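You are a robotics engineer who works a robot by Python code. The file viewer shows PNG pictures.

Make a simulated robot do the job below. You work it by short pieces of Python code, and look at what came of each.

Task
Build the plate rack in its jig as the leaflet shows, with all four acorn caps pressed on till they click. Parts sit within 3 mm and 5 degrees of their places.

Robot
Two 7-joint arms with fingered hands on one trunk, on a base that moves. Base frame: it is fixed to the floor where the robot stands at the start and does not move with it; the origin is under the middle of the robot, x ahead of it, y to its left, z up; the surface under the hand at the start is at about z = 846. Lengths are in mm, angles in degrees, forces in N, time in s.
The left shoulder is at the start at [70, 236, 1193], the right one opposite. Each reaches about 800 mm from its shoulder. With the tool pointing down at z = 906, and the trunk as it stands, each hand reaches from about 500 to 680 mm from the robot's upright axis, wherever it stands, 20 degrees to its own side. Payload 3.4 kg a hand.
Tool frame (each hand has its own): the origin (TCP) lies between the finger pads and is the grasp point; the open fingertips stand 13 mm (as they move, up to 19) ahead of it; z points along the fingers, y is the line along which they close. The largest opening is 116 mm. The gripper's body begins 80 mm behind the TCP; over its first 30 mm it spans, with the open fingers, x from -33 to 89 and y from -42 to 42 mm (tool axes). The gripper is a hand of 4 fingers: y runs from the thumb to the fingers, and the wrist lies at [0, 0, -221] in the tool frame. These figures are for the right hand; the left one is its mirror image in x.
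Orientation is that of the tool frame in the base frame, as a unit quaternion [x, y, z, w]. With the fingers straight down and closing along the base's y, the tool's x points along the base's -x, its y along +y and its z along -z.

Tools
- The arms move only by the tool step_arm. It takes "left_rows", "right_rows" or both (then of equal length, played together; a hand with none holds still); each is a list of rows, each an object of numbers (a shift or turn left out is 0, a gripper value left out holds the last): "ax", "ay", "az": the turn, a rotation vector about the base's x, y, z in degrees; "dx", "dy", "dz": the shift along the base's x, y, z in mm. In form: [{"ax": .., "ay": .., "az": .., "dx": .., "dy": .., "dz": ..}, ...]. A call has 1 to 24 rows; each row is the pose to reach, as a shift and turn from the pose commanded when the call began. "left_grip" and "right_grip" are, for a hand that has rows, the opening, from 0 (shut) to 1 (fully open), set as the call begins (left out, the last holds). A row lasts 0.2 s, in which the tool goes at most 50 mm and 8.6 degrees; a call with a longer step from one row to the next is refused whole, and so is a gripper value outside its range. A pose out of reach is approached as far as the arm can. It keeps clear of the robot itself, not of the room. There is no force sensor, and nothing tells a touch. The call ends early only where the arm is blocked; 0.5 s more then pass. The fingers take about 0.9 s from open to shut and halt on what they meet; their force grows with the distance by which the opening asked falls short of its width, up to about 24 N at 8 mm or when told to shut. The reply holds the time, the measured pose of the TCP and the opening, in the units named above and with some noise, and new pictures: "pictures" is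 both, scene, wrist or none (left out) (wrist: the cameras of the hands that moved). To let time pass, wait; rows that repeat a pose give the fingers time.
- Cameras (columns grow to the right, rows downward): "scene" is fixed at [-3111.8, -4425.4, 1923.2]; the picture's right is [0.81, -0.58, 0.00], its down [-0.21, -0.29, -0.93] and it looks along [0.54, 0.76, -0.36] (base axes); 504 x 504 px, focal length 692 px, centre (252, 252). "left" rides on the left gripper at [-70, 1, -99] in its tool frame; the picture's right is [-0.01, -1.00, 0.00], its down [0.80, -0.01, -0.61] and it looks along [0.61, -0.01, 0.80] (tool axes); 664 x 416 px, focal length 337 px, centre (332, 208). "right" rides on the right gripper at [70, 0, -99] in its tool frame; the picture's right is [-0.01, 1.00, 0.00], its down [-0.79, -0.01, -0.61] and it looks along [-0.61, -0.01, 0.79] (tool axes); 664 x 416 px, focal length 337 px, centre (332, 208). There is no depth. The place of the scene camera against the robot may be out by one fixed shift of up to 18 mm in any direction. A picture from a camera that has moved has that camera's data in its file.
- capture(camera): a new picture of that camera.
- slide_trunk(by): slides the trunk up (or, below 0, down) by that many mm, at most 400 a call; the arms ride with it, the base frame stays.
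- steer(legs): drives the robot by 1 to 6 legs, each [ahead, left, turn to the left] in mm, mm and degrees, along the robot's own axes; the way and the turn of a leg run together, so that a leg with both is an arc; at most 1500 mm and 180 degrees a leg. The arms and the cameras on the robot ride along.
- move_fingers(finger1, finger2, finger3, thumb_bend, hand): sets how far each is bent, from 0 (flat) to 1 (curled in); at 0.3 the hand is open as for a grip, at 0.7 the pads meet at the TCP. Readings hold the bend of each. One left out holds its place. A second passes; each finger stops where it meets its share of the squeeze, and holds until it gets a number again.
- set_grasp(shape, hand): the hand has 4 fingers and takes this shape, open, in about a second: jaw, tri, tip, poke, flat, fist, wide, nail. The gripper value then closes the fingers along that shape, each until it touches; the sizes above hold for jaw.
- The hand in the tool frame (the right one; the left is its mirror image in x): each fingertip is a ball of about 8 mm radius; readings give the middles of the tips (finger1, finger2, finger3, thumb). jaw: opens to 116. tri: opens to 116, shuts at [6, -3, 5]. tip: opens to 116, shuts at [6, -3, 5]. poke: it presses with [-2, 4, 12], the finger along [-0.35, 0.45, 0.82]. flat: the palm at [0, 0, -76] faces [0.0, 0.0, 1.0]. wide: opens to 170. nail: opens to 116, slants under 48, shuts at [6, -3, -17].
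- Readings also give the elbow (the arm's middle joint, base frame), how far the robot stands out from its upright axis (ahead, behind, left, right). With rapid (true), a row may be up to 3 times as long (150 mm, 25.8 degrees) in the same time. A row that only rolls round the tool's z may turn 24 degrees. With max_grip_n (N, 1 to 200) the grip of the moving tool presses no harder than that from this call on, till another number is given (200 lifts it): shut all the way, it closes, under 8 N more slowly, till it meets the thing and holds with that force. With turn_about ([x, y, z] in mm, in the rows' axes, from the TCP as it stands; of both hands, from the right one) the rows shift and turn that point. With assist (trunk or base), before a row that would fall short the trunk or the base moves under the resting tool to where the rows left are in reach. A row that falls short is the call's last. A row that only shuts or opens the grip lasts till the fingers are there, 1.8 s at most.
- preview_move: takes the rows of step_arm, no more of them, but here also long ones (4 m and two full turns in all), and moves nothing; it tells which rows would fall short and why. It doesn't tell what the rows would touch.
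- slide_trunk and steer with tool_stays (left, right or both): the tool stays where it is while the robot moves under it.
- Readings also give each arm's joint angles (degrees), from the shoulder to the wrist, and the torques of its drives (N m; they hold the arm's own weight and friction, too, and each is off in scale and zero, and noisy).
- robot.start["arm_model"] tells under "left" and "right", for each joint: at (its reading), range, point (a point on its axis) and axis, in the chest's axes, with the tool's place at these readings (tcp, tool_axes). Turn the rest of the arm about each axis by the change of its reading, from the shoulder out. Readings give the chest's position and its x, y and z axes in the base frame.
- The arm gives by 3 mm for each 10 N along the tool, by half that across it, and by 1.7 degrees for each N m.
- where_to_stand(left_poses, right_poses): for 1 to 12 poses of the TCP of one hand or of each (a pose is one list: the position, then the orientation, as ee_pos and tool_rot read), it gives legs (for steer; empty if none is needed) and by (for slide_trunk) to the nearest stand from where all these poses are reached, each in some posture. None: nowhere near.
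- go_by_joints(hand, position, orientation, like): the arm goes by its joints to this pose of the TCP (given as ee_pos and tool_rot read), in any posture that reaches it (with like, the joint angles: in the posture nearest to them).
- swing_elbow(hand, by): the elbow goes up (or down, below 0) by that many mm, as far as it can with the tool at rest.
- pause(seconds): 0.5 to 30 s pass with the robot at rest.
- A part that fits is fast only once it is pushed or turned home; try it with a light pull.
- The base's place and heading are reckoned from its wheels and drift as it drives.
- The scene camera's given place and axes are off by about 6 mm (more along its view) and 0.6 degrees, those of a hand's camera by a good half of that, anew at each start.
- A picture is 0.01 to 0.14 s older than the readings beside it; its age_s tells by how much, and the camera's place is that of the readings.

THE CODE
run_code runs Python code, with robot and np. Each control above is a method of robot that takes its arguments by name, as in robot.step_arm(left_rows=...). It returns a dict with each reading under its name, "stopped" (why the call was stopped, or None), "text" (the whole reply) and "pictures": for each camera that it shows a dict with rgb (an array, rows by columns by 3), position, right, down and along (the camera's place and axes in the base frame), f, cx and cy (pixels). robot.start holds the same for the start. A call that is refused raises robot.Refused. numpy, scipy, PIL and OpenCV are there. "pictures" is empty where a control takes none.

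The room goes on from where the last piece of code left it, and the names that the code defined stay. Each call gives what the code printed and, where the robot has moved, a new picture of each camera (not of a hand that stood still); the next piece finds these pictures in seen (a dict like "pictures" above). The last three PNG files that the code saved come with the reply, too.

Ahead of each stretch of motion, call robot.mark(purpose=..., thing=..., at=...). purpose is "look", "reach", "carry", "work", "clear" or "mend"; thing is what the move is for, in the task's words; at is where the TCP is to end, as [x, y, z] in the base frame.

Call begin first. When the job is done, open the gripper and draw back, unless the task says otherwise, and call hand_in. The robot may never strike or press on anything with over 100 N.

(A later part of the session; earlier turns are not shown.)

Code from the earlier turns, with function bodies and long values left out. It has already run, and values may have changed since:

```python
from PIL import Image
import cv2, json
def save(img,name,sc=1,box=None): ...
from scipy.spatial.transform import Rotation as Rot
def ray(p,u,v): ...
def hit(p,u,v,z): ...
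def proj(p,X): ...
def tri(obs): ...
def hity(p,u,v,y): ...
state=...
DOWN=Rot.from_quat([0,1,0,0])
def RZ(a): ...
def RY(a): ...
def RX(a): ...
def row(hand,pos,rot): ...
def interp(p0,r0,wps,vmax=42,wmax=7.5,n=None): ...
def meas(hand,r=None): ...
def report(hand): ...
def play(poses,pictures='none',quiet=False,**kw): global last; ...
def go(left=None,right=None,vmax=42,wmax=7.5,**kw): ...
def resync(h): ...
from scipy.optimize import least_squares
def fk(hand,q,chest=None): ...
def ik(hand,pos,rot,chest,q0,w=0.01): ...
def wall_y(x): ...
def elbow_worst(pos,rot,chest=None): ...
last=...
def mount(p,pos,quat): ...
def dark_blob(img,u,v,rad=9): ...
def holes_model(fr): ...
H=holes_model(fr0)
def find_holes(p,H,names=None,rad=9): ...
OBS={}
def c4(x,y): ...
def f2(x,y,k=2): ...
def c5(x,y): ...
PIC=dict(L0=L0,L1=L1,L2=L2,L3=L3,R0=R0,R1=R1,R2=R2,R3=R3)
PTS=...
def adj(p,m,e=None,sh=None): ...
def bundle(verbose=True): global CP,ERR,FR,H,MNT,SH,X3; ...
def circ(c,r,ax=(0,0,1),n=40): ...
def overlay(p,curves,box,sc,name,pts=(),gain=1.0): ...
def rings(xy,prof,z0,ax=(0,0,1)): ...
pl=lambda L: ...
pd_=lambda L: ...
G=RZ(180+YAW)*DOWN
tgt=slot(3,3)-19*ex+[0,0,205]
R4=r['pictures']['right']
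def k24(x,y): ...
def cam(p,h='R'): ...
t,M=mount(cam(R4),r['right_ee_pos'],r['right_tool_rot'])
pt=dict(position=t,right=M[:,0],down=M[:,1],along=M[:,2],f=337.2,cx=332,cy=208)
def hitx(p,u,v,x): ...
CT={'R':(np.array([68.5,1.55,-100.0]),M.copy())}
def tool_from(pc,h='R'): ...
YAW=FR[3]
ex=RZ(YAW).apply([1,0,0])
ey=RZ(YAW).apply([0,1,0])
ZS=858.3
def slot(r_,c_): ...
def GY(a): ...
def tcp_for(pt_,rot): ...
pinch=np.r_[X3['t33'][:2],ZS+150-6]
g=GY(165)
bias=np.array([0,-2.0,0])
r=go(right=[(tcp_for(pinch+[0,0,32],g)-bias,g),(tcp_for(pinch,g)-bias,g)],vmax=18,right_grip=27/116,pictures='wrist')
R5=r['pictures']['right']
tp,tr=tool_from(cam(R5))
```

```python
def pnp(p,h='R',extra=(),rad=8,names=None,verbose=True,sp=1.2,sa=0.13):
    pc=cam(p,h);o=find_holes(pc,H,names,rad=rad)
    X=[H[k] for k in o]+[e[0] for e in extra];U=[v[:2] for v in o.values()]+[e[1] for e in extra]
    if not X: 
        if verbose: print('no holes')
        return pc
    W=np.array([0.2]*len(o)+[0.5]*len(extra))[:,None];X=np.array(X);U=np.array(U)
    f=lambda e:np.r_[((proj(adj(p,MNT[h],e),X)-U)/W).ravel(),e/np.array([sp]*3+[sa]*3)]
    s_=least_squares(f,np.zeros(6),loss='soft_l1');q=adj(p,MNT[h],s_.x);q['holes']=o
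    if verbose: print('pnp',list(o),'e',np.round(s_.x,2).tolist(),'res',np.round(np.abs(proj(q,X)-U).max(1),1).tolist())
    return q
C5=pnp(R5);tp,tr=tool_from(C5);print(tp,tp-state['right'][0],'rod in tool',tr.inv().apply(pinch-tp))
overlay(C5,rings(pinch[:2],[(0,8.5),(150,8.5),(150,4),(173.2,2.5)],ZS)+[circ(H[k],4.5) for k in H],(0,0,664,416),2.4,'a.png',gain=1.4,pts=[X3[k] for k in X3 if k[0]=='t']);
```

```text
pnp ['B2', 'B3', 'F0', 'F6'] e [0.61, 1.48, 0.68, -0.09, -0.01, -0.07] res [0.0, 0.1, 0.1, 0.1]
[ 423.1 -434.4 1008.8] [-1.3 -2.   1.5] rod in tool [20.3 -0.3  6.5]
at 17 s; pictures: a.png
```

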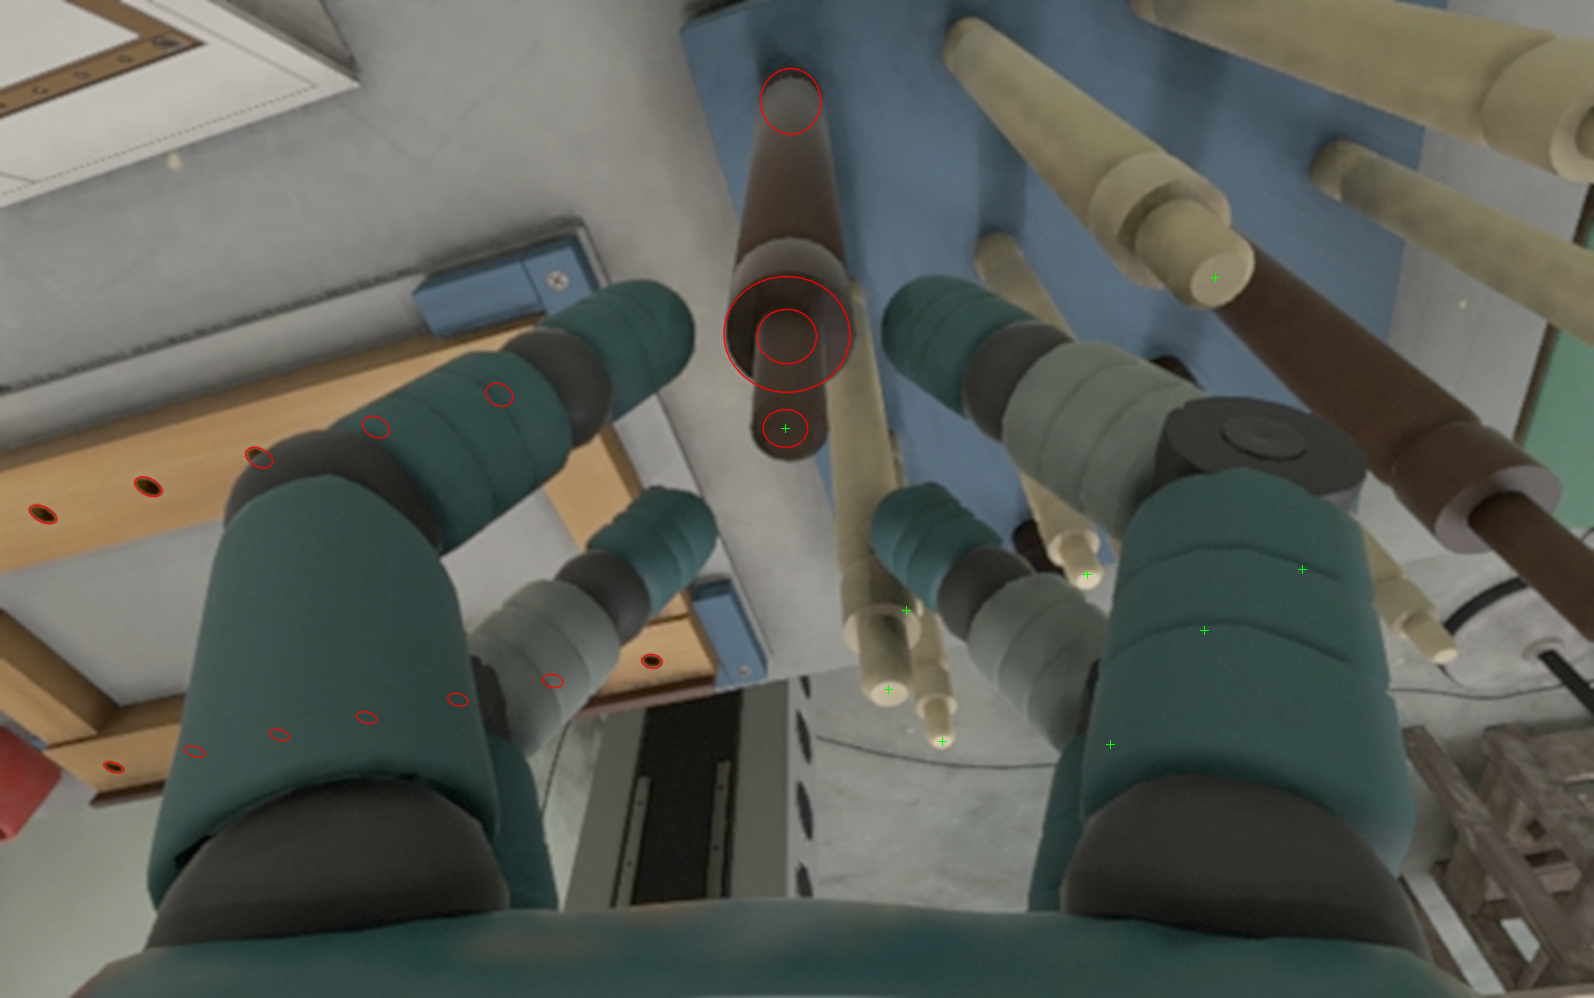

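```python
p0,g=state['right']
p1=p0+tr.apply([1.4,-0.2,2.0])
play({'right':[(p1,g)]},quiet=True)
r=play({'right':[(p1,g)]},right_grip=0.0,pictures='wrist')
print(r['right_fingertips'],r['right_bend'],r['right_joint torques'])
R6=r['pictures']['right'];C6=pnp(R6);tp,tr=tool_from(C6);print(tp,tp-state['right'][0],'rod in tool',tr.inv().apply(pinch-tp))
overlay(C6,rings(pinch[:2],[(0,8.5),(148.5,8.5),(173.2,2.5)],ZS),(220,0,440,260),5,'a.png',gain=1.5);
```

```text
right pos [ 425.1 -435.3 1004.1] err [-0.7 -2.6 -1.2] roterr [0.02, 0.11, 0.14] w 7.1 J [90.5, 56.5, -85.3, 94.1, -89.5, 94.9, -35.8] stop None
[[18.9, 15.9, 4.5], [-18.1, 6.8, 5.0], [-18.7, -7.5, 5.2], [18.5, -14.7, 4.6]] [0.64, 0.7, 0.7, 0.65] [15.12, 0.61, 7.45, 0.97, 0.02, 0.01, 0.06]
pnp ['B2', 'B3', 'B4', 'F0'] e [0.01, 0.73, 0.45, 0.01, -0.03, -0.05] res [0.0, 0.1, 0.0, 0.0]
[ 425.5 -434.5 1004.6] [-0.3 -1.8 -0.7] rod in tool [18.   0.3  2.3]
at 18 s; pictures: scene, right, a.png
```

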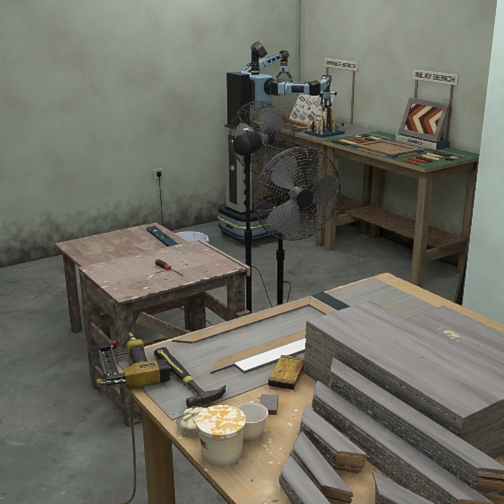

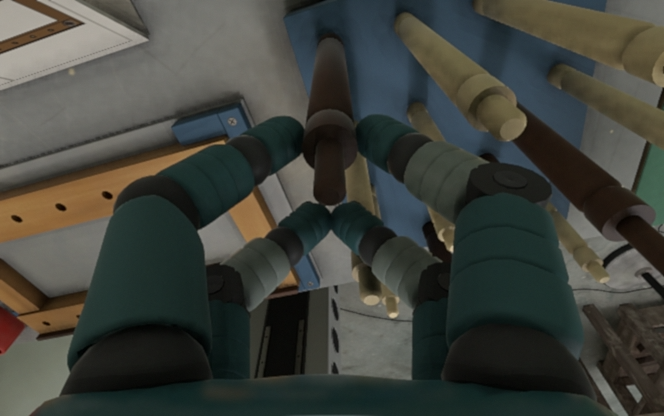

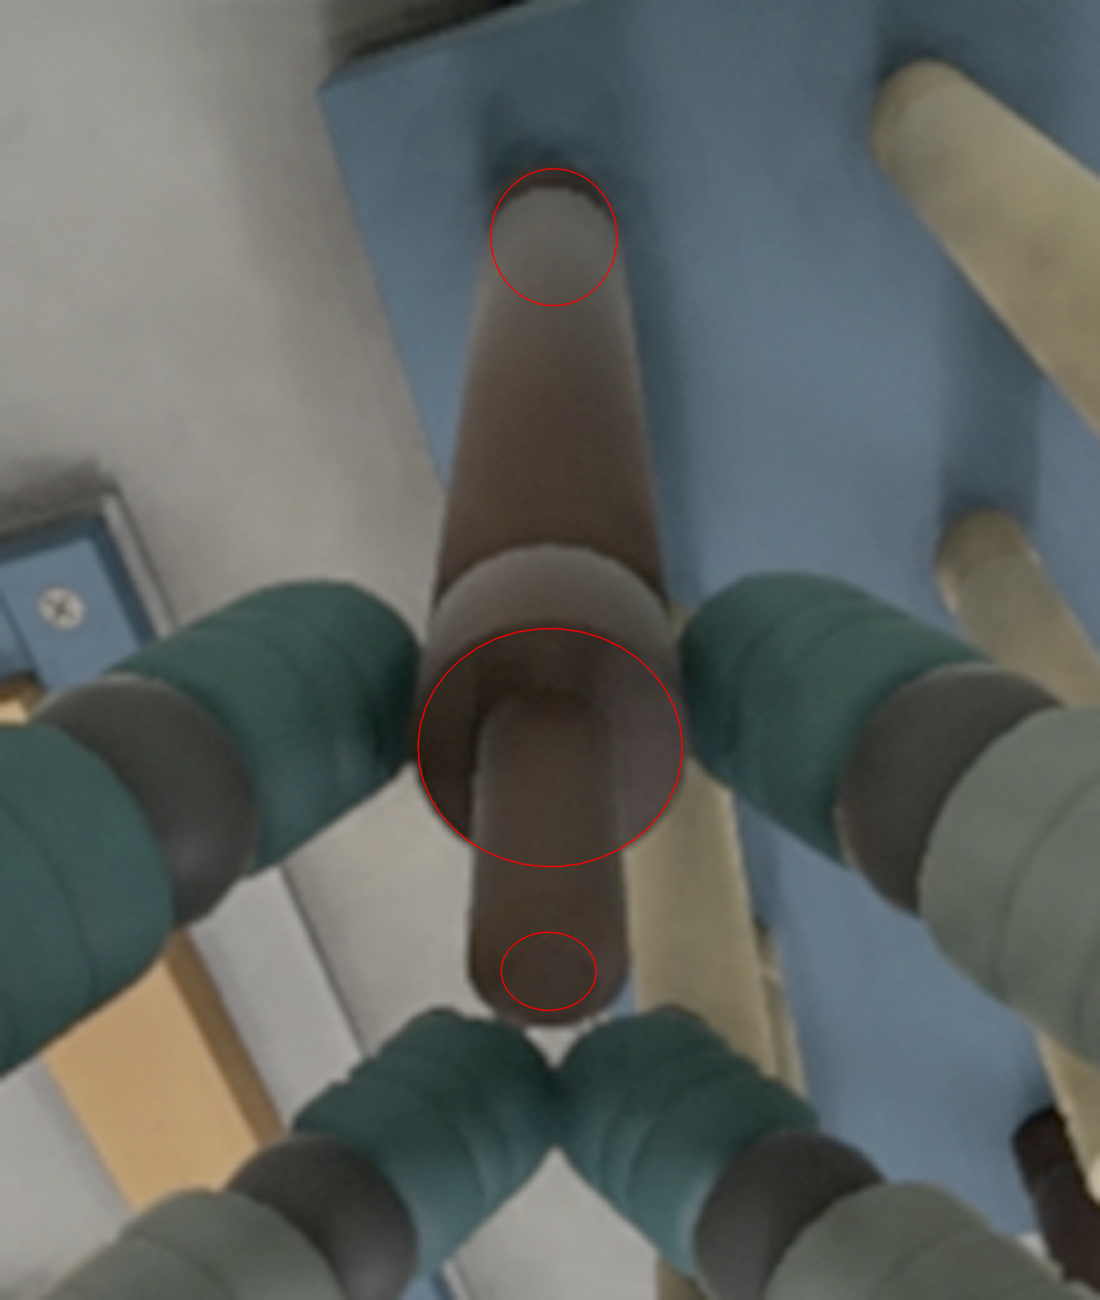

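```python
foot_t=tr.inv().apply(np.r_[pinch[:2],ZS]-tp);print('foot in tool',foot_t)
p0,g=state['right'];g2=GY(160)
hov=H['B0']+[0,0,28]-g2.apply(foot_t)
robot.mark(purpose='carry',thing='long post',at=(hov-[0,0,28]).tolist())
ps=[(p0+[0,0,z],g) for z in (5,13,25,42)]
ps+=interp(*ps[-1],[(p0+[-15,50,55],g),(hov+[0,-45,14],g2)],vmax=44)+[(hov+[0,-14,6],g2),(hov,g2),(hov,g2)]
r=play({'right':ps},pictures='wrist')
print(r['right_fingertips'])
R7=r['pictures']['right'];C7=pnp(R7);tp,tr=tool_from(C7);print(tp,tp-state['right'][0])
ft=tp+tr.apply(foot_t);print('foot-hole',ft-H['B0'])
overlay(C7,rings(ft[:2],[(0,8.5),(148.5,8.5),(173.2,2.5)],ft[2])+[(circ(H[k],4.5),(0,255,0)) for k in H],(220,0,440,260),5,'a.png',gain=1.3)
L7=robot.capture(camera='left')['pictures']['left'];save(L7['rgb'],'b.png',6,(290,130,500,330))
```

```text
foot in tool [ 18.1   0.1 146.3]
right pos [ 377.9  -24.  1040. ] err [ 0.6 -0.8 -0.3] roterr [-0.07, 0.25, 0.02] w 8.5 J [97.5, -11.6, -86.2, 59.0, -84.9, 95.7, 2.7] stop None
[[18.7, 13.5, 5.2], [-19.5, 5.2, 3.4], [-18.7, -5.6, 4.1], [19.1, -13.1, 4.3]]
pnp ['F0', 'F3', 'F4'] e [0.27, -0.76, 0.27, -0.08, -0.0, 0.01] res [0.0, 0.0, 0.0]
[ 377.5  -23.5 1040.7] [ 0.2 -0.2  0.4]
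foot-hole [-0.6 -0.7 28.3]
at 23 s; pictures: scene, right, a.png, b.png
```

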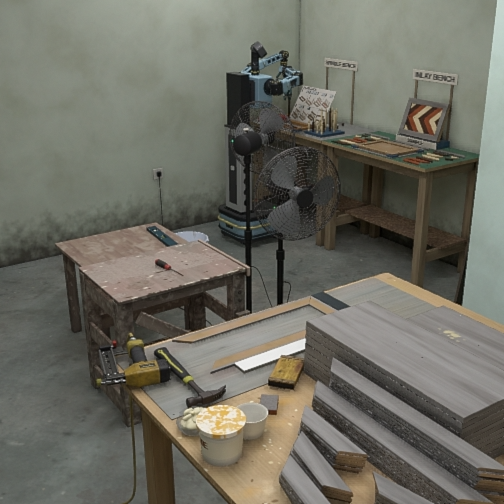

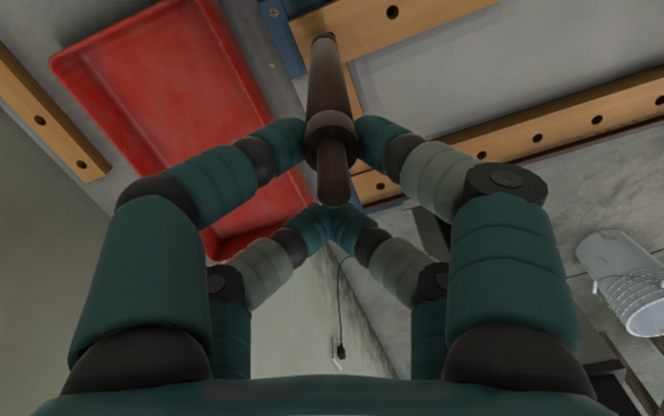

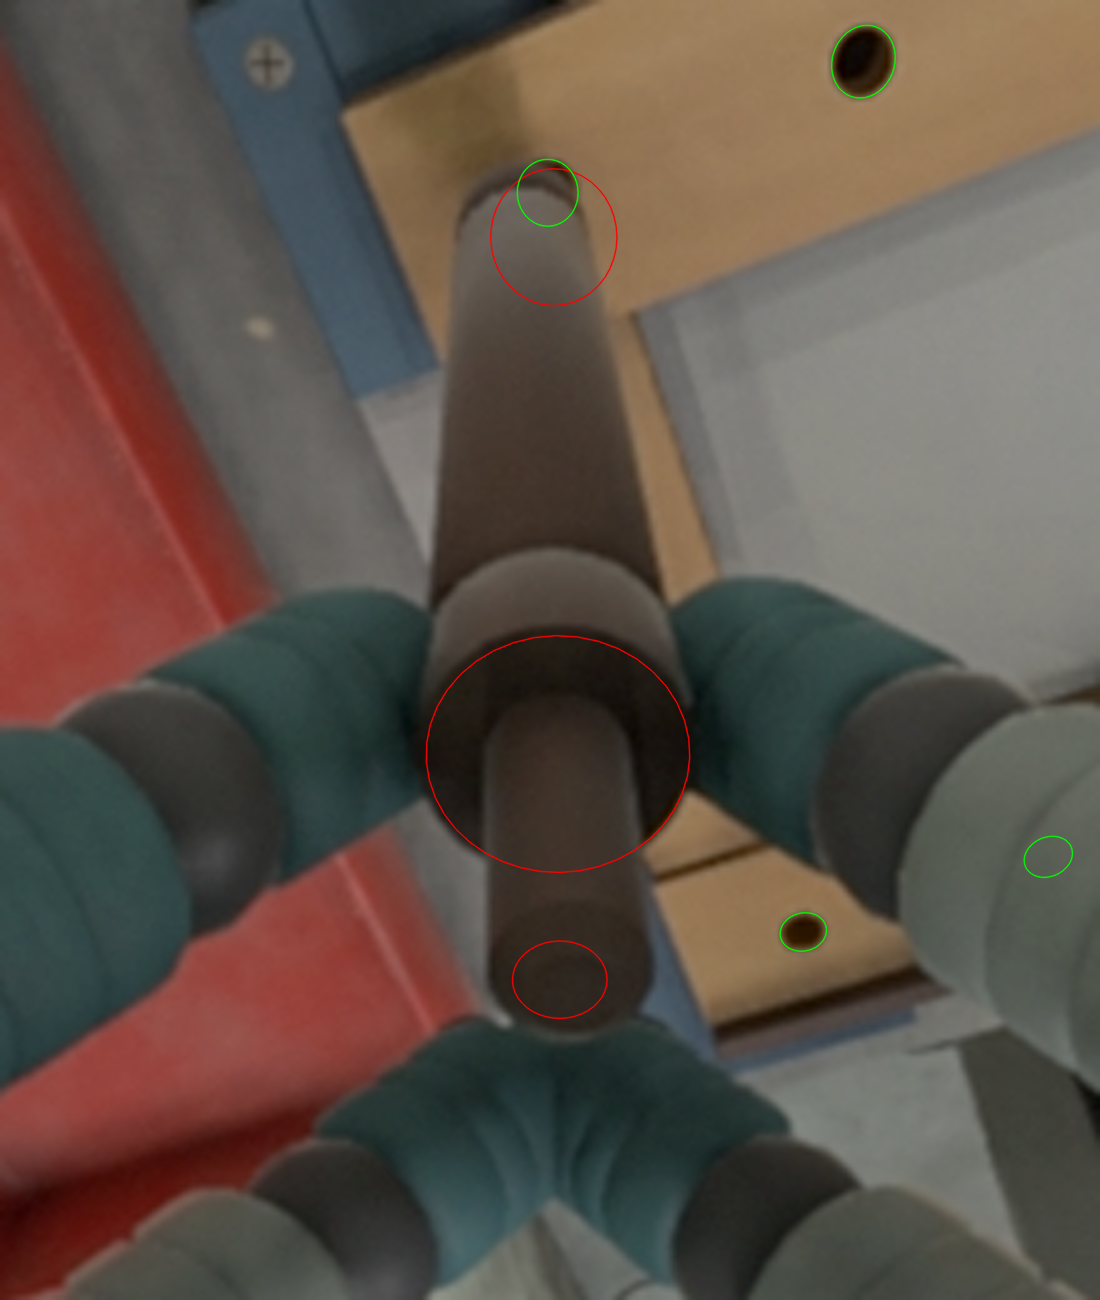

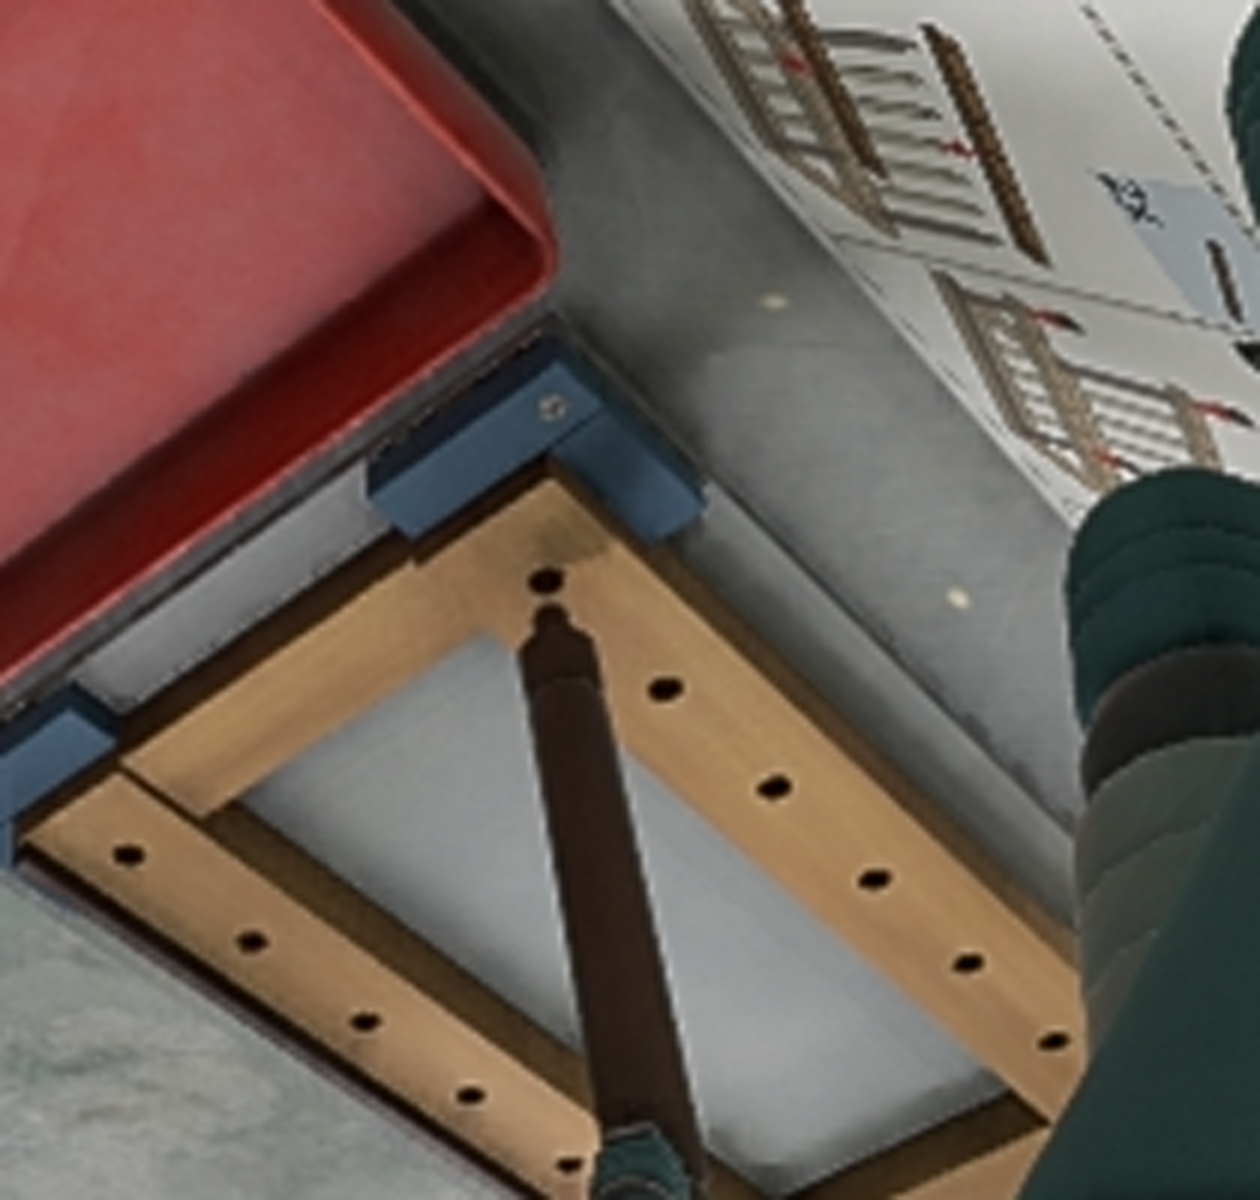

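```python
from scipy import ndimage as ndi
def profile(dark,L):
    if dark: return [(-14,2.5),(-12,4),(-0.01,4),(0,8.5),(12,8.5),(12.01,8.0),(L/2,8.6),(L-12.01,8.0),(L-12,8.5),(L,8.5),(L+0.01,4),(L+23.2,4),(L+24.7,2.5)]
    return [(-14,2.5),(-10,4),(-0.01,4),(0,7),(12,7),(12.01,6.6),(L/2,7.1),(L-12.01,6.6),(L-12,7),(L,7),(L+0.01,4),(L+10,4),(L+14.2,2.5)]
def contour(p,foot,ax,prof,hmin=-99,hmax=999):
    ax=ax/np.linalg.norm(ax);SC=6
    R_=[circ(foot+ax*h,r_,ax,72)[:-1] for h,r_ in prof];U=[proj(p,a) for a in R_]
    lo=np.floor(np.min([u.min(0) for u in U],0))-4;hi=np.ceil(np.max([u.max(0) for u in U],0))+4
    m=np.zeros((int((hi[1]-lo[1])*SC),int((hi[0]-lo[0])*SC)),np.uint8)
    for a,b in zip(U[:-1],U[1:]):
        hull=cv2.convexHull(np.round(((np.r_[a,b]-lo)*SC-.5)*16).astype(np.int32));cv2.fillConvexPoly(m,hull,255,cv2.LINE_8,4)
    d=cv2.distanceTransform(m,cv2.DIST_L2,5);sm=cv2.GaussianBlur(m.astype(np.float32),(0,0),3)
    gy,gx=np.gradient(sm)
    X=[a[::2] for a in R_];Hh=[np.full(36,h) for h,_ in prof]
    for (h0,r0),(h1,r1) in zip(prof[:-1],prof[1:]):
        for h in np.arange(h0+1,h1-0.5,2.0):
            c=foot+ax*h;r_=r0+(r1-r0)*(h-h0)/(h1-h0);v=np.array(p['position'])-c;v-=ax*(v@ax);D=np.linalg.norm(v);v/=D;w=np.cross(ax,v)
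            ca=min(r_/D,.99);sa=np.sqrt(1-ca*ca);X.append(np.array([c+r_*(ca*v+sa*w),c+r_*(ca*v-sa*w)]));Hh.append(np.full(2,h))
    X=np.concatenate(X);Hh=np.concatenate(Hh);u=proj(p,X);ij=np.round((u-lo)*SC-.5).astype(int)
    k=(d[ij[:,1],ij[:,0]]<2.1)&(Hh>=hmin)&(Hh<=hmax)
    n=-np.stack([gx[ij[:,1],ij[:,0]],gy[ij[:,1],ij[:,0]]],1);nn=np.linalg.norm(n,axis=1);k&=nn>1
    return X[k],(n/np.maximum(nn,1e-6)[:,None])[k],Hh[k]
def edge_search(p,u,n,rng,thr=2.0):
    img=np.sqrt(p['rgb'].astype(np.float32))*16;t=np.arange(-rng-1,rng+1.01,0.25)
    q=u[:,None,:]+n[:,None,:]*t[None,:,None]-0.5
    tn=np.stack([-n[:,1],n[:,0]],1)
    S=np.stack([sum(ndi.map_coordinates(img[...,c],[q[...,1]+o*tn[:,1:2],q[...,0]+o*tn[:,0:1]],order=1,mode='nearest') for o in (-.7,0,.7))/3 for c in range(3)],-1)
    g=np.linalg.norm(ndi.gaussian_filter1d(S,2.4,axis=1,order=1),axis=2)*4
    gw=g*np.exp(-0.5*(t/(rng*0.9))**2);gw[:,:4]=0;gw[:,-4:]=0
    i=gw.argmax(1);a=np.arange(len(u));g0,g1,g2=g[a,i-1],g[a,i],g[a,i+1]
    off=t[i]+0.25*np.clip((g0-g2)/(2*(g0-2*g1+g2)-1e-9),-1,1)
    inside=(u[:,0]>2)&(u[:,0]<img.shape[1]-2)&(u[:,1]>2)&(u[:,1]<img.shape[0]-2)
    ok=(g1>thr)&inside&(i>4)&(i<len(t)-5)
    return off,np.where(ok,np.minimum(g1/10,1),0),S[a,np.minimum(i+8,len(t)-1)],S[a,np.maximum(i-8,0)]
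def fit_rod(views,foot,top,L,dark,prior,rngs=(8,5,3,2,1.5),show=None):
    """views: (picture,hmin,hmax); prior(foot,ax)->residuals"""
    prof=profile(dark,L);ax=(top-foot)/np.linalg.norm(top-foot);foot=np.array(foot,float)
    for rng in rngs:
        D=[]
        for p,h0,h1 in views:
            X,n,hh=contour(p,foot,ax,prof,h0,h1);u=proj(p,X);off,w,co,ci=edge_search(p,u,n,rng)
            w=w*~((co[:,1]>co[:,0]*1.08)&(co[:,1]>co[:,2]*0.985))*~(ci[:,1]>ci[:,0]*1.08)
            D.append((p,X-foot,n,u+n*off[:,None],w))
        def f(x):
            Rm=Rot.from_rotvec([x[3]/L,x[4]/L,0])
            return np.concatenate([((proj(p,foot+x[:3]+Rm.apply(X))-e)*n).sum(1)*w/(0.25*rng+0.1) for p,X,n,e,w in D]+[prior(foot+x[:3],Rm.apply(ax))])
        x=least_squares(f,np.zeros(5),loss='soft_l1').x
        foot=foot+x[:3];ax=Rot.from_rotvec([x[3]/L,x[4]/L,0]).apply(ax)
    if show:
        ims=[]
        for (p,h0,h1),(_,_,n,e,w) in zip(views,D):
            X,n,hh=contour(p,foot,ax,prof);u=proj(p,X);lo=np.maximum(u.min(0)-25,0).astype(int);hi=(u.max(0)+25).astype(int);sc=max(3,int(800/(hi[1]-lo[1])))
            im=overlay(p,[(circ(H[k],4.5),(0,255,0)) for k in H],(*lo,*hi),sc,None,gain=1.3)
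            for a in u: cv2.circle(im,tuple(np.round((a-lo)*sc-.5).astype(int).tolist()),1,(255,0,0),-1)
            ims.append(im)
        hh_=max(i.shape[0] for i in ims);Image.fromarray(np.concatenate([np.pad(i,((0,hh_-i.shape[0]),(0,4),(0,0))) for i in ims],1)).save(show)
    return foot,ax
def held_prior(tp,tr,L,zf):
    def pr(foot,ax):
        a=tr.inv().apply(foot-tp);b=tr.inv().apply(foot+ax*(zf-5)-tp)
        return np.array([(a[2]-zf)/0.25,(b[0]-18.7)/1.0,(b[1]-0.3)/1.0])
    return pr
CL=pnp(L7,'L',rad=6)
for views in ([(C7,-20,200)],[(C7,-20,200),(CL,-20,125)]):
    f_,a_=fit_rod(views,ft+tr.apply([0,-4,0]),ft+[0,0,148.5],148.5,True,held_prior(tp,tr,148.5,146.3),show='a.png')
    print('foot-hole',f_-H['B0'],'tilt',np.degrees(a_[:2]),'foot in tool',tr.inv().apply(f_-tp),'top in tool',tr.inv().apply(f_+a_*148.5-tp))
```

```text
pnp ['B0', 'B1', 'B2', 'B3', 'B4', 'F0', 'F1', 'F2'] e [-0.51, -0.44, -0.13, 0.03, -0.04, 0.02] res [0.2, 0.0, 0.1, 0.1, 0.0, 0.0, 0.1, 0.1]
foot-hole [ 2.6  2.5 34.8] tilt [ 0.1 -1.7] foot in tool [ 19.9  -4.  139.8] top in tool [21.2  0.8 -8.6]
foot-hole [ 1.5  3.2 29.8] tilt [-0.6 -1.6] foot in tool [ 18.6  -4.3 144.7] top in tool [18.   0.8 -3.7]
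at 23 s; pictures: a.png
```

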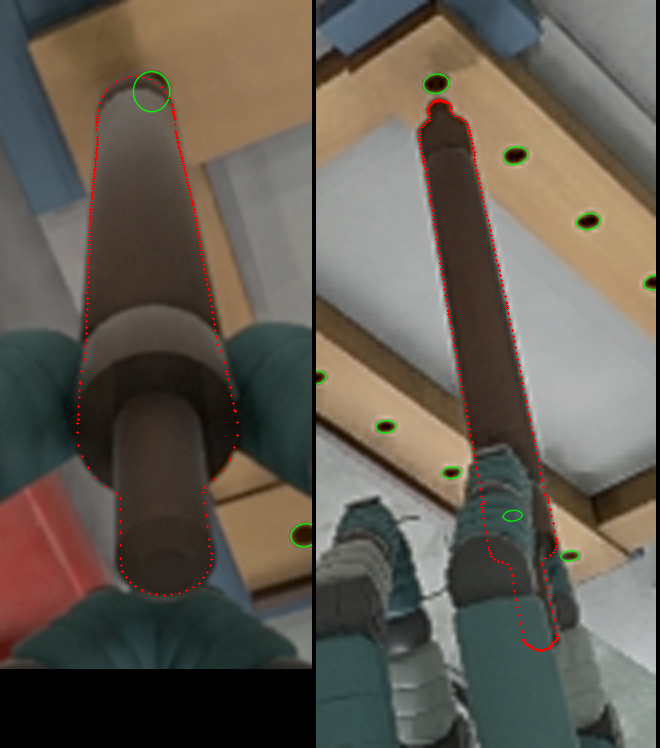

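```python
def profile(dark,L):
    if dark: return [(-14,2.5),(-12,4),(-0.01,4),(0,8.5),(12,8.5),(12.01,8.2),(L/2,8.7),(L-12.01,8.2),(L-12,8.5),(L,8.5),(L+0.01,4),(L+23.2,4),(L+24.7,2.5)]
    return [(-14,2.5),(-10,4),(-0.01,4),(0,7),(12,7),(12.01,6.7),(L/2,7.1),(L-12.01,6.7),(L-12,7),(L,7),(L+0.01,4),(L+10,4),(L+14.2,2.5)]
def fit_rod(views,foot,top,L,dark,prior,rngs=(8,5,3,2,1.5),show=None):
    prof=profile(dark,L);ax=(top-foot)/np.linalg.norm(top-foot);foot=np.array(foot,float);nv=len(views)
    for rng in rngs:
        D=[]
        for p,h0,h1 in views:
            X,n,hh=contour(p,foot,ax,prof,h0,h1);u=proj(p,X);off,w,co,ci=edge_search(p,u,n,rng)
            w=w*~((co[:,1]>co[:,0]*1.08)&(co[:,1]>co[:,2]*0.985))*~(ci[:,1]>ci[:,0]*1.08)
            D.append((p,X-foot,n,u+n*off[:,None],w))
        def f(x):
            Rm=Rot.from_rotvec([x[3]/L,x[4]/L,0]);out=[]
            for j,(p,X,n,e,w) in enumerate(D):
                d=(((proj(p,foot+x[:3]+Rm.apply(X))-e)*n).sum(1)+x[5+j])/(0.25*rng+0.1)
                out.append(0.5*w*np.sign(d)*np.sqrt(np.log1p(d*d)))
            return np.concatenate(out+[prior(foot+x[:3],Rm.apply(ax)),x[5:]/0.5])
        o=least_squares(f,np.zeros(5+nv));x=o.x
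        foot=foot+x[:3];ax=Rot.from_rotvec([x[3]/L,x[4]/L,0]).apply(ax)
    fit_rod.info=(np.round(x[5:],2).tolist(),round(2*o.cost/max(1,sum((d[4]**2).sum() for d in D))*4,2))
    if show:
        ims=[]
        for (p,h0,h1),(_,_,n,e,w) in zip(views,D):
            X,n,hh=contour(p,foot,ax,prof,h0,h1);u=proj(p,X);lo=np.maximum(u.min(0)-20,0).astype(int);hi=(u.max(0)+20).astype(int);sc=min(9,max(3,int(800/(hi[1]-lo[1]))))
            im=overlay(p,[(circ(H[k],4.5),(0,255,0)) for k in H],(*lo,*hi),sc,None,gain=1.3)
            for a in u: cv2.circle(im,tuple(np.round((a-lo)*sc-.5).astype(int).tolist()),1,(255,0,0),-1)
            ims.append(im)
        hh_=max(i.shape[0] for i in ims);Image.fromarray(np.concatenate([np.pad(i,((0,hh_-i.shape[0]),(0,4),(0,0))) for i in ims],1)).save(show)
    return foot,ax
for views in ([(C7,-20,200)],[(C7,-20,200),(CL,-20,115)]):
    f_,a_=fit_rod(views,ft+tr.apply([0,-4,0]),ft+[0,0,148.5],148.5,True,held_prior(tp,tr,148.5,146.0))
    print('foot-hole',f_-H['B0'],'tilt',np.degrees(a_[:2]),'foot in tool',tr.inv().apply(f_-tp),'top in tool',tr.inv().apply(f_+a_*148.5-tp),fit_rod.info)
def corrected(hand,tp,pt_now,ax_now,pt_goal,gain=1.0):
    """commanded pose that takes the held point to its goal and the axis to the vertical"""
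    p0,g=state[hand];dR=Rot.from_rotvec(np.cross(ax_now,[0,0,1])*gain)
    return p0+(pt_goal+dR.apply(tp-pt_now))-tp,dR*g
p1,g1=corrected('right',tp,f_,a_,H['B0']+[0,0,18])
p0,g=state['right']
r=play({'right':[((p0+p1)/2,g1),(p1,g1),(p1,g1)]},pictures='wrist')
R8=r['pictures']['right'];C8=pnp(R8);CL=pnp(robot.capture(camera='left')['pictures']['left'],'L',rad=6)
ft_t=tr.inv().apply(f_-tp);ax_t=tr.inv().apply(a_);tp,tr=tool_from(C8);print(tp-state['right'][0],r['right_fingertips'])
for views in ([(C8,-20,200)],[(C8,-20,200),(CL,-9,115)]):
    f_,a_=fit_rod(views,tp+tr.apply(ft_t),tp+tr.apply(ft_t+ax_t*148.5),148.5,True,held_prior(tp,tr,148.5,146.0),rngs=(5,3,2,1.5),show='a.png')
    print('foot-hole',f_-H['B0'],'tilt',np.degrees(a_[:2]),'foot in tool',tr.inv().apply(f_-tp),'top in tool',tr.inv().apply(f_+a_*148.5-tp),fit_rod.info)
```

```text
foot-hole [ 0.1  3.6 28.7] tilt [-0.3 -1.6] foot in tool [ 17.2  -4.1 145.9] top in tool [17.4  0.7 -2.5] ([0.81], np.float64(0.53))
foot-hole [ 1.3  3.1 28.9] tilt [-0.6 -1.5] foot in tool [ 18.5  -4.1 145.7] top in tool [17.7  0.7 -2.7] ([0.66, -0.04], np.float64(0.33))
right pos [ 377.7  -21.7 1029.4] err [ 0.1  1.  -0.1] roterr [0.04, -0.14, 0.15] w 8.5 J [96.7, -13.2, -87.3, 56.7, -85.3, 95.9, 1.8] stop None
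pnp ['F0', 'F3', 'F4'] e [-0.2, 0.81, -0.47, 0.01, -0.01, -0.07] res [0.0, 0.1, 0.0]
pnp ['B1', 'B2', 'B3', 'B4', 'B5', 'F0', 'F1', 'F2'] e [-0.2, -0.05, -0.26, 0.03, -0.02, 0.03] res [0.1, 0.0, 0.1, 0.0, 0.0, 0.1, 0.0, 0.0]
[ 0.6 -0.1  0.6] [[18.7, 13.5, 5.2], [-19.5, 5.2, 3.4], [-18.7, -5.6, 4.1], [19.1, -13.1, 4.3]]
foot-hole [-2.   1.5 18.1] tilt [ 0.8 -0.5] foot in tool [ 15.3  -3.9 145.9] top in tool [17.4  0.7 -2.5] ([0.93], np.float64(0.59))
foot-hole [ 1.   0.5 18.3] tilt [-0.2 -0.2] foot in tool [ 18.4  -4.1 145.7] top in tool [17.8  0.7 -2.7] ([0.67, 0.01], np.float64(0.43))
at 24 s; pictures: scene, right, a.png
```

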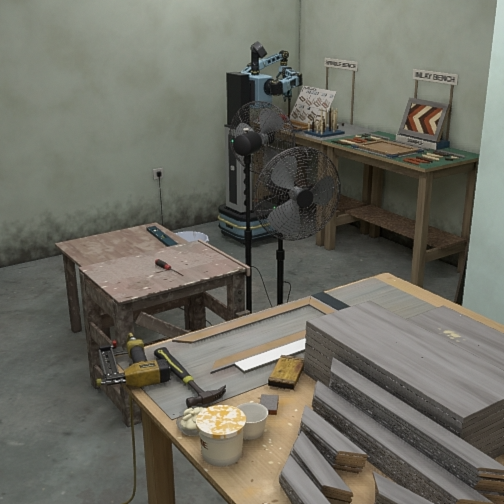

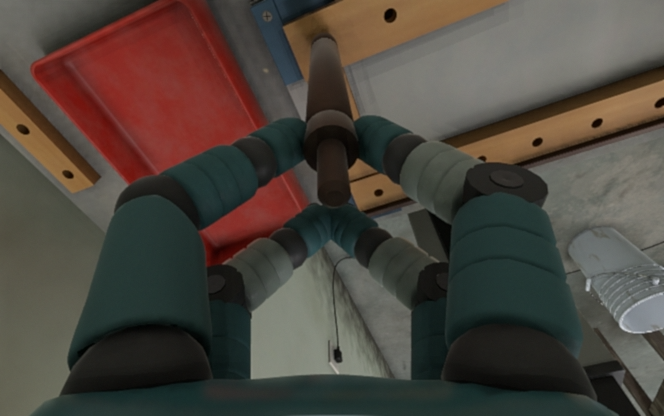

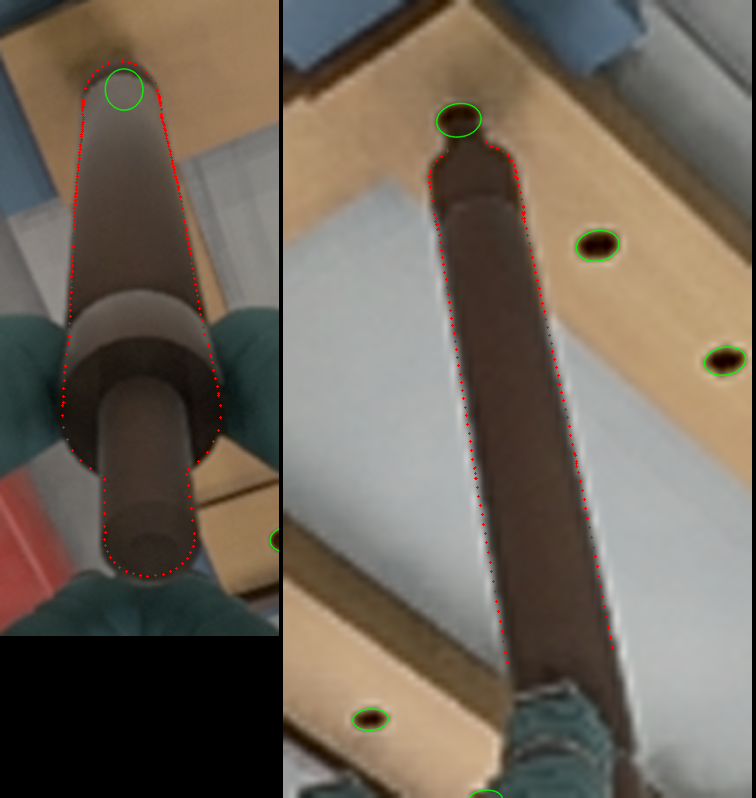

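```python
p1,g1=corrected('right',tp,f_,a_,H['B0'],0.5)
ft_t=tr.inv().apply(f_-tp);ax_t=tr.inv().apply(a_)
tq0=np.array(last['right_joint torques'])
r=play({'right':[(p1+[0,0,z],g1) for z in (17,14,9,4,0,-1.5)]},pictures='wrist')
print(np.array(last['right_joint torques'])-tq0,r['right_fingertips'])
R9=r['pictures']['right'];C9=pnp(R9);CL=pnp(robot.capture(camera='left')['pictures']['left'],'L',rad=6)
tp,tr=tool_from(C9);print(tp-state['right'][0])
f_,a_=fit_rod([(C9,0,200),(CL,0,115)],tp+tr.apply(ft_t),tp+tr.apply(ft_t+ax_t*148.5),148.5,True,held_prior(tp,tr,148.5,146.0),rngs=(5,3,2,1.5),show='a.png')
print('foot-hole',f_-H['B0'],'tilt',np.degrees(a_[:2]),'foot in tool',tr.inv().apply(f_-tp),'top in tool',tr.inv().apply(f_+a_*148.5-tp),fit_rod.info)
```

```text
right pos [ 376.8  -23.2 1011.5] err [-0.1 -0.3  1.8] roterr [0.01, -0.24, 0.02] w 8.5 J [94.9, -12.8, -88.6, 58.1, -86.2, 94.2, 2.6] stop None
[-1.9 -0.4 -1.1  0.2  0.1  0.  -0. ] [[18.7, 13.5, 5.2], [-19.5, 5.2, 3.4], [-18.7, -5.6, 4.1], [19.1, -13.1, 4.3]]
pnp ['F0', 'F3', 'F4'] e [-0.23, -0.34, 1.38, -0.08, 0.05, -0.02] res [0.0, 0.0, 0.0]
pnp ['B1', 'B2', 'B3', 'B4', 'F0', 'F1', 'F2'] e [0.03, 0.47, 0.09, 0.07, -0.02, -0.06] res [0.1, 0.1, 0.0, 0.0, 0.1, 0.1, 0.1]
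[-0.9  0.4  2.1]
foot-hole [-0.2 -0.3  0.1] tilt [-0.6  0.3] foot in tool [ 19.4  -3.9 145.6] top in tool [17.7  0.6 -2.8] ([0.56, -0.01], np.float64(0.46))
at 25 s; pictures: scene, right, a.png
```

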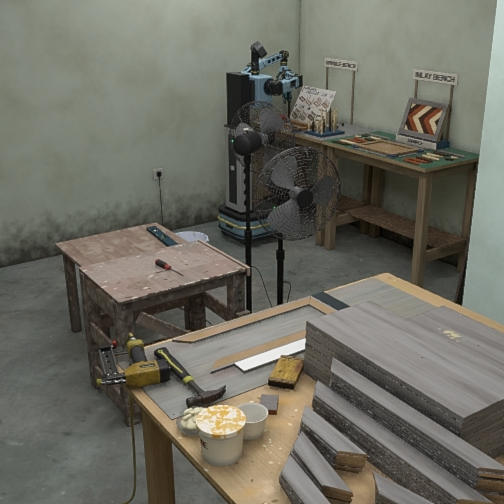

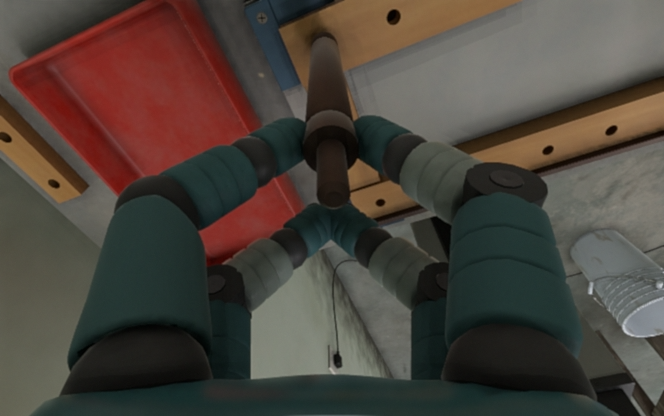

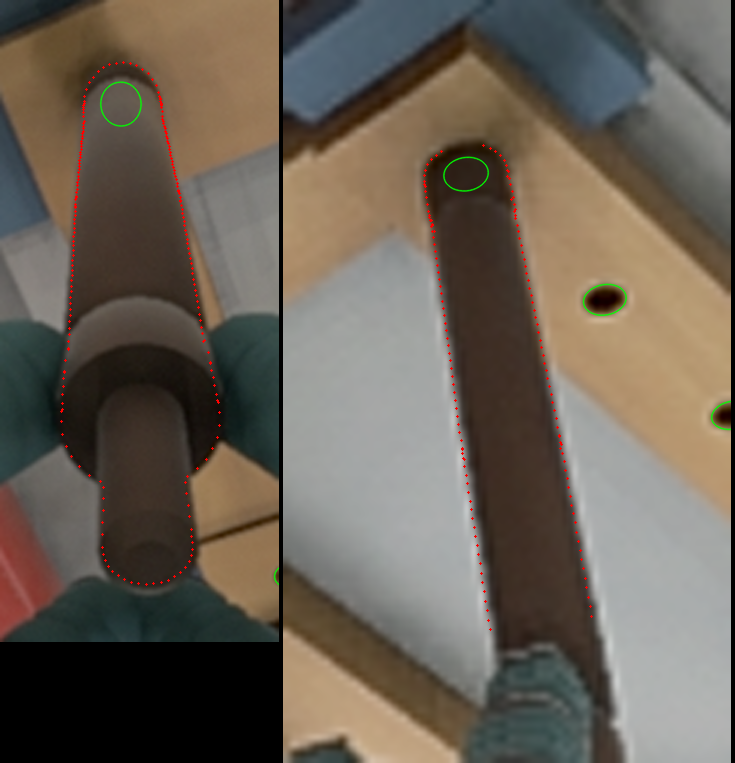

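```python
def look2(r,L,dark,ft_t,ax_t,zf,hole,hmin=0,show='a.png',rngs=(5,3,2,1.5),verbose=False):
    C=pnp(r['pictures']['right'],verbose=verbose);CL=pnp(robot.capture(camera='left')['pictures']['left'],'L',rad=6,verbose=verbose)
    tp,tr=tool_from(C)
    f_,a_=fit_rod([(C,0,200),(CL,hmin,L-33)],tp+tr.apply(ft_t),tp+tr.apply(ft_t+ax_t*L),L,dark,held_prior(tp,tr,L,zf),rngs=rngs,show=show)
    print('tcp err',tp-state['right'][0],'foot-hole',f_-H[hole],'tilt',np.degrees(a_[:2]),'foot in tool',tr.inv().apply(f_-tp),'top',tr.inv().apply(f_+a_*L-tp),fit_rod.info,len(C.get('holes',[])),len(CL.get('holes',[])))
    return tp,tr,f_,a_
robot.mark(purpose='work',thing='long post',at=(p1+[0,0,0]).tolist())
r=play({'right':[(p1+[0,0,z],g1) for z in (-3.5,-5,-5)]},pictures='wrist');print(np.array(last['right_joint torques'])-tq0)
look2(r,148.5,True,ft_t,ax_t,145.6,'B0',show='b.png')
r=play({'right':[(p1+[0,0,z],g1) for z in (-1,2.5,2.5)]},pictures='wrist');print(np.array(last['right_joint torques'])-tq0)
look2(r,148.5,True,ft_t,ax_t,145.6,'B0');
```

```text
right pos [ 377.1  -23.6 1011. ] err [ 0.2 -0.7  4.8] roterr [0.1, -0.37, 0.14] w 8.6 J [94.9, -12.7, -88.8, 58.1, -86.4, 94.0, 2.6] stop None
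[-5.2 -1.9 -2.9 -0.2  0.2  0.1 -0.1]
tcp err [-0.7 -0.2  5.1] foot-hole [-0.4 -0.3 -0. ] tilt [-0.5  0. ] foot in tool [ 18.5  -4.1 145.3] top [17.7  0.7 -3.1] ([0.62, -0.01], np.float64(0.35)) 3 7
right pos [ 378.5  -21.3 1013.1] err [ 1.6  1.6 -0.6] roterr [0.01, -0.24, 0.13] w 8.5 J [95.1, -12.9, -88.5, 57.7, -86.0, 94.4, 2.3] stop None
[ 0.5 -0.8  0.2 -0.1  0.   0.1 -0. ]
tcp err [ 0.6 -0.   0.3] foot-hole [ 0.1 -0.1  2.6] tilt [-0.1  0. ] foot in tool [ 18.3  -3.8 145.4] top [17.9  0.6 -3. ] ([0.57, -0.0], np.float64(0.35)) 3 8
at 27 s; pictures: scene, b.png, a.png
```

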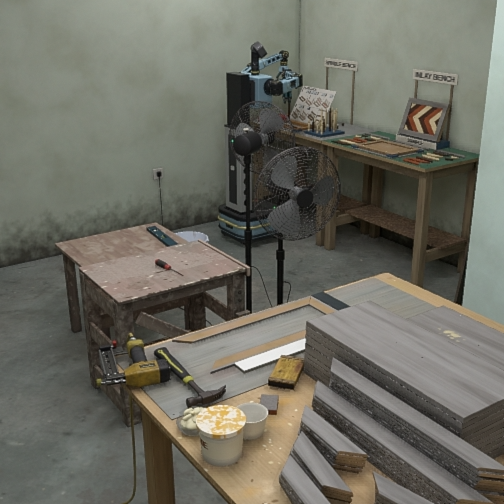

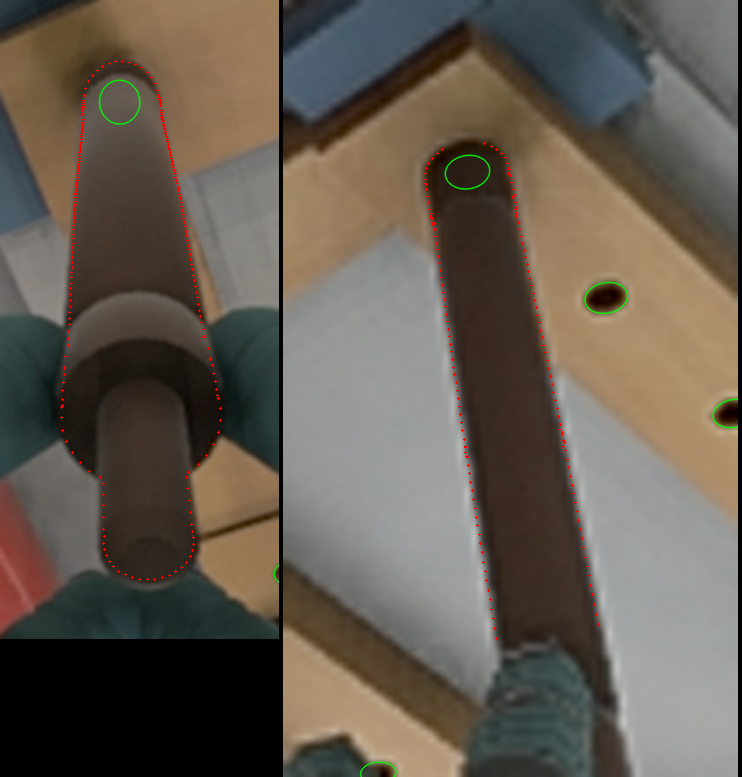

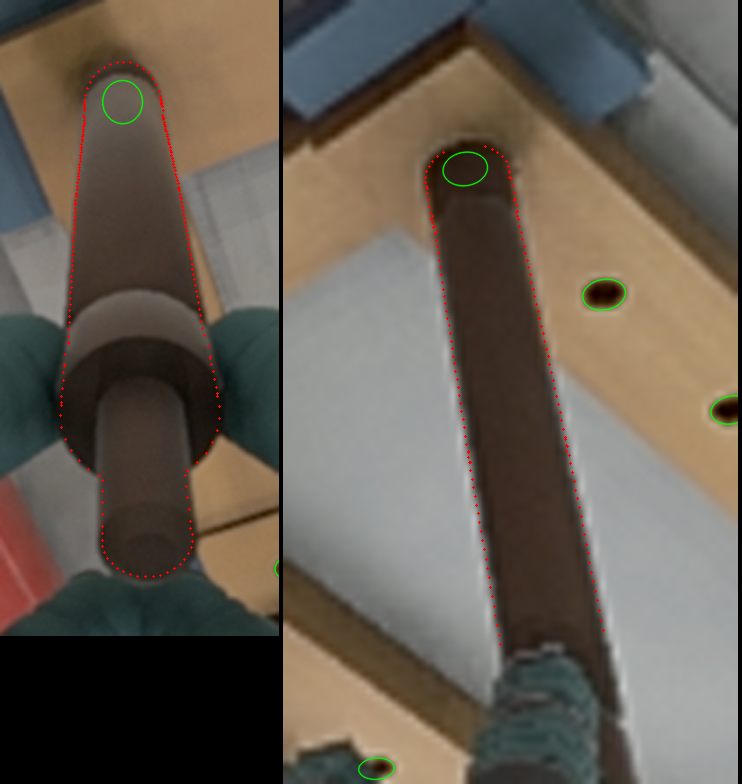

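```python
LL,LS=148.5,74.0
def smooth(wps,hand='right',vmax=44,wmax=8.2,cut=30,ease_in=(),ease_out=(),start=None):
    """polyline with rounded corners; ease_in/out: step lengths (mm) at the ends"""
    p0,r0=start or state[hand]
    pts=[(np.array(p0,float),r0)]+[(np.array(p,float),q) for p,q in wps]
    dense=interp(p0,r0,pts[1:],vmax=1.0,wmax=wmax/vmax);dense=[pts[0]]+dense
    Pn=np.array([d[0] for d in dense]);n=len(Pn);Q=Pn.copy()
    for i in range(n):
        k=min(i,n-1-i,cut//2);Q[i]=Pn[i-k:i+k+1].mean(0)
    tot=n-1;ei=list(ease_in);eo=list(ease_out)
    while sum(ei)+sum(eo)>tot and (ei or eo):
        if eo and (not ei or eo[0]>=ei[-1]): eo.pop(0)
        else: ei.pop()
    mid=tot-sum(ei)-sum(eo);m=int(np.ceil(mid/vmax)) if mid>0 else 0
    steps=ei+[mid/m]*m+eo if m else ei+eo
    idx=np.clip(np.round(np.cumsum(steps)).astype(int),0,n-1)
    return [(Q[i],dense[i][1]) for i in idx]
def release(w=27,**kw):
    return play({'right':[state['right']]},right_grip=w/116,quiet=True,**kw)
BIAS=np.array([-0.8,-1.8,0.0])
def at_rod(r,sl,L,dark,show='a.png'):
    C=pnp(r['pictures']['right'],verbose=False);tp,tr=tool_from(C)
    pr=lambda foot,ax: np.r_[(foot[:2]-sl[:2])/1.5,(foot[2]-sl[2])/0.3,np.degrees(ax[:2])/0.4]
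    f_,a_=fit_rod([(C,0,200)],sl,sl+[0,0,L],L,dark,pr,rngs=(7,4,2.5,1.5),show=show)
    pin=tr.inv().apply(f_+a_*(L-7)-tp)
    print('tcp err',tp-state['right'][0],'foot-slot',f_-sl,'tilt',np.degrees(a_[:2]),'pinch in tool',pin,fit_rod.info,len(C.get('holes',[])))
    return tp,tr,pin
def reach(rc,L,dark,yaw,thing,via=(),up=50,w=27):
    sl=slot(*rc);g=GY(yaw);p=tcp_for(sl+[0,0,L-7],g)-BIAS
    robot.mark(purpose='reach',thing=thing,at=p.tolist())
    p0,g0=state['right']
    wps=[(p0+[0,0,up],g0)]*(up>0)+list(via)+[(p+[0,0,58],g),(p,g)]
    ps=smooth(wps,ease_in=(10,20,30),ease_out=(28,20,12,5),cut=24)
    r=play({'right':ps+[ps[-1]]},pictures='wrist',right_grip=w/116)
    return at_rod(r,sl,L,dark)
robot.mark(purpose='carry',thing='long post',at=p1.tolist())
play({'right':[(p1+[0,0,z],g1) for z in (0,-0.8)]},quiet=True)
robot.mark(purpose='clear',thing='long post',at=(p1+[0,0,55]).tolist())
release()
tp,tr,pin=reach((2,1),LL,True,157,'long post',up=58)
```

```text
right pos [ 364.1 -528.5 1005.8] err [0.1 0.4 1. ] roterr [0.14, 0.09, 0.1] w 27.5 J [90.0, 76.7, -83.4, 104.4, -88.2, 96.2, -37.8] stop None
tcp err [-0.3  0.2  1.4] foot-slot [-0.5  0.9  0.1] tilt [-0.4  0. ] pinch in tool [17.7  1.7  6.2] ([0.57], np.float64(0.6)) 4
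at 34 s; pictures: scene, right, a.png
```

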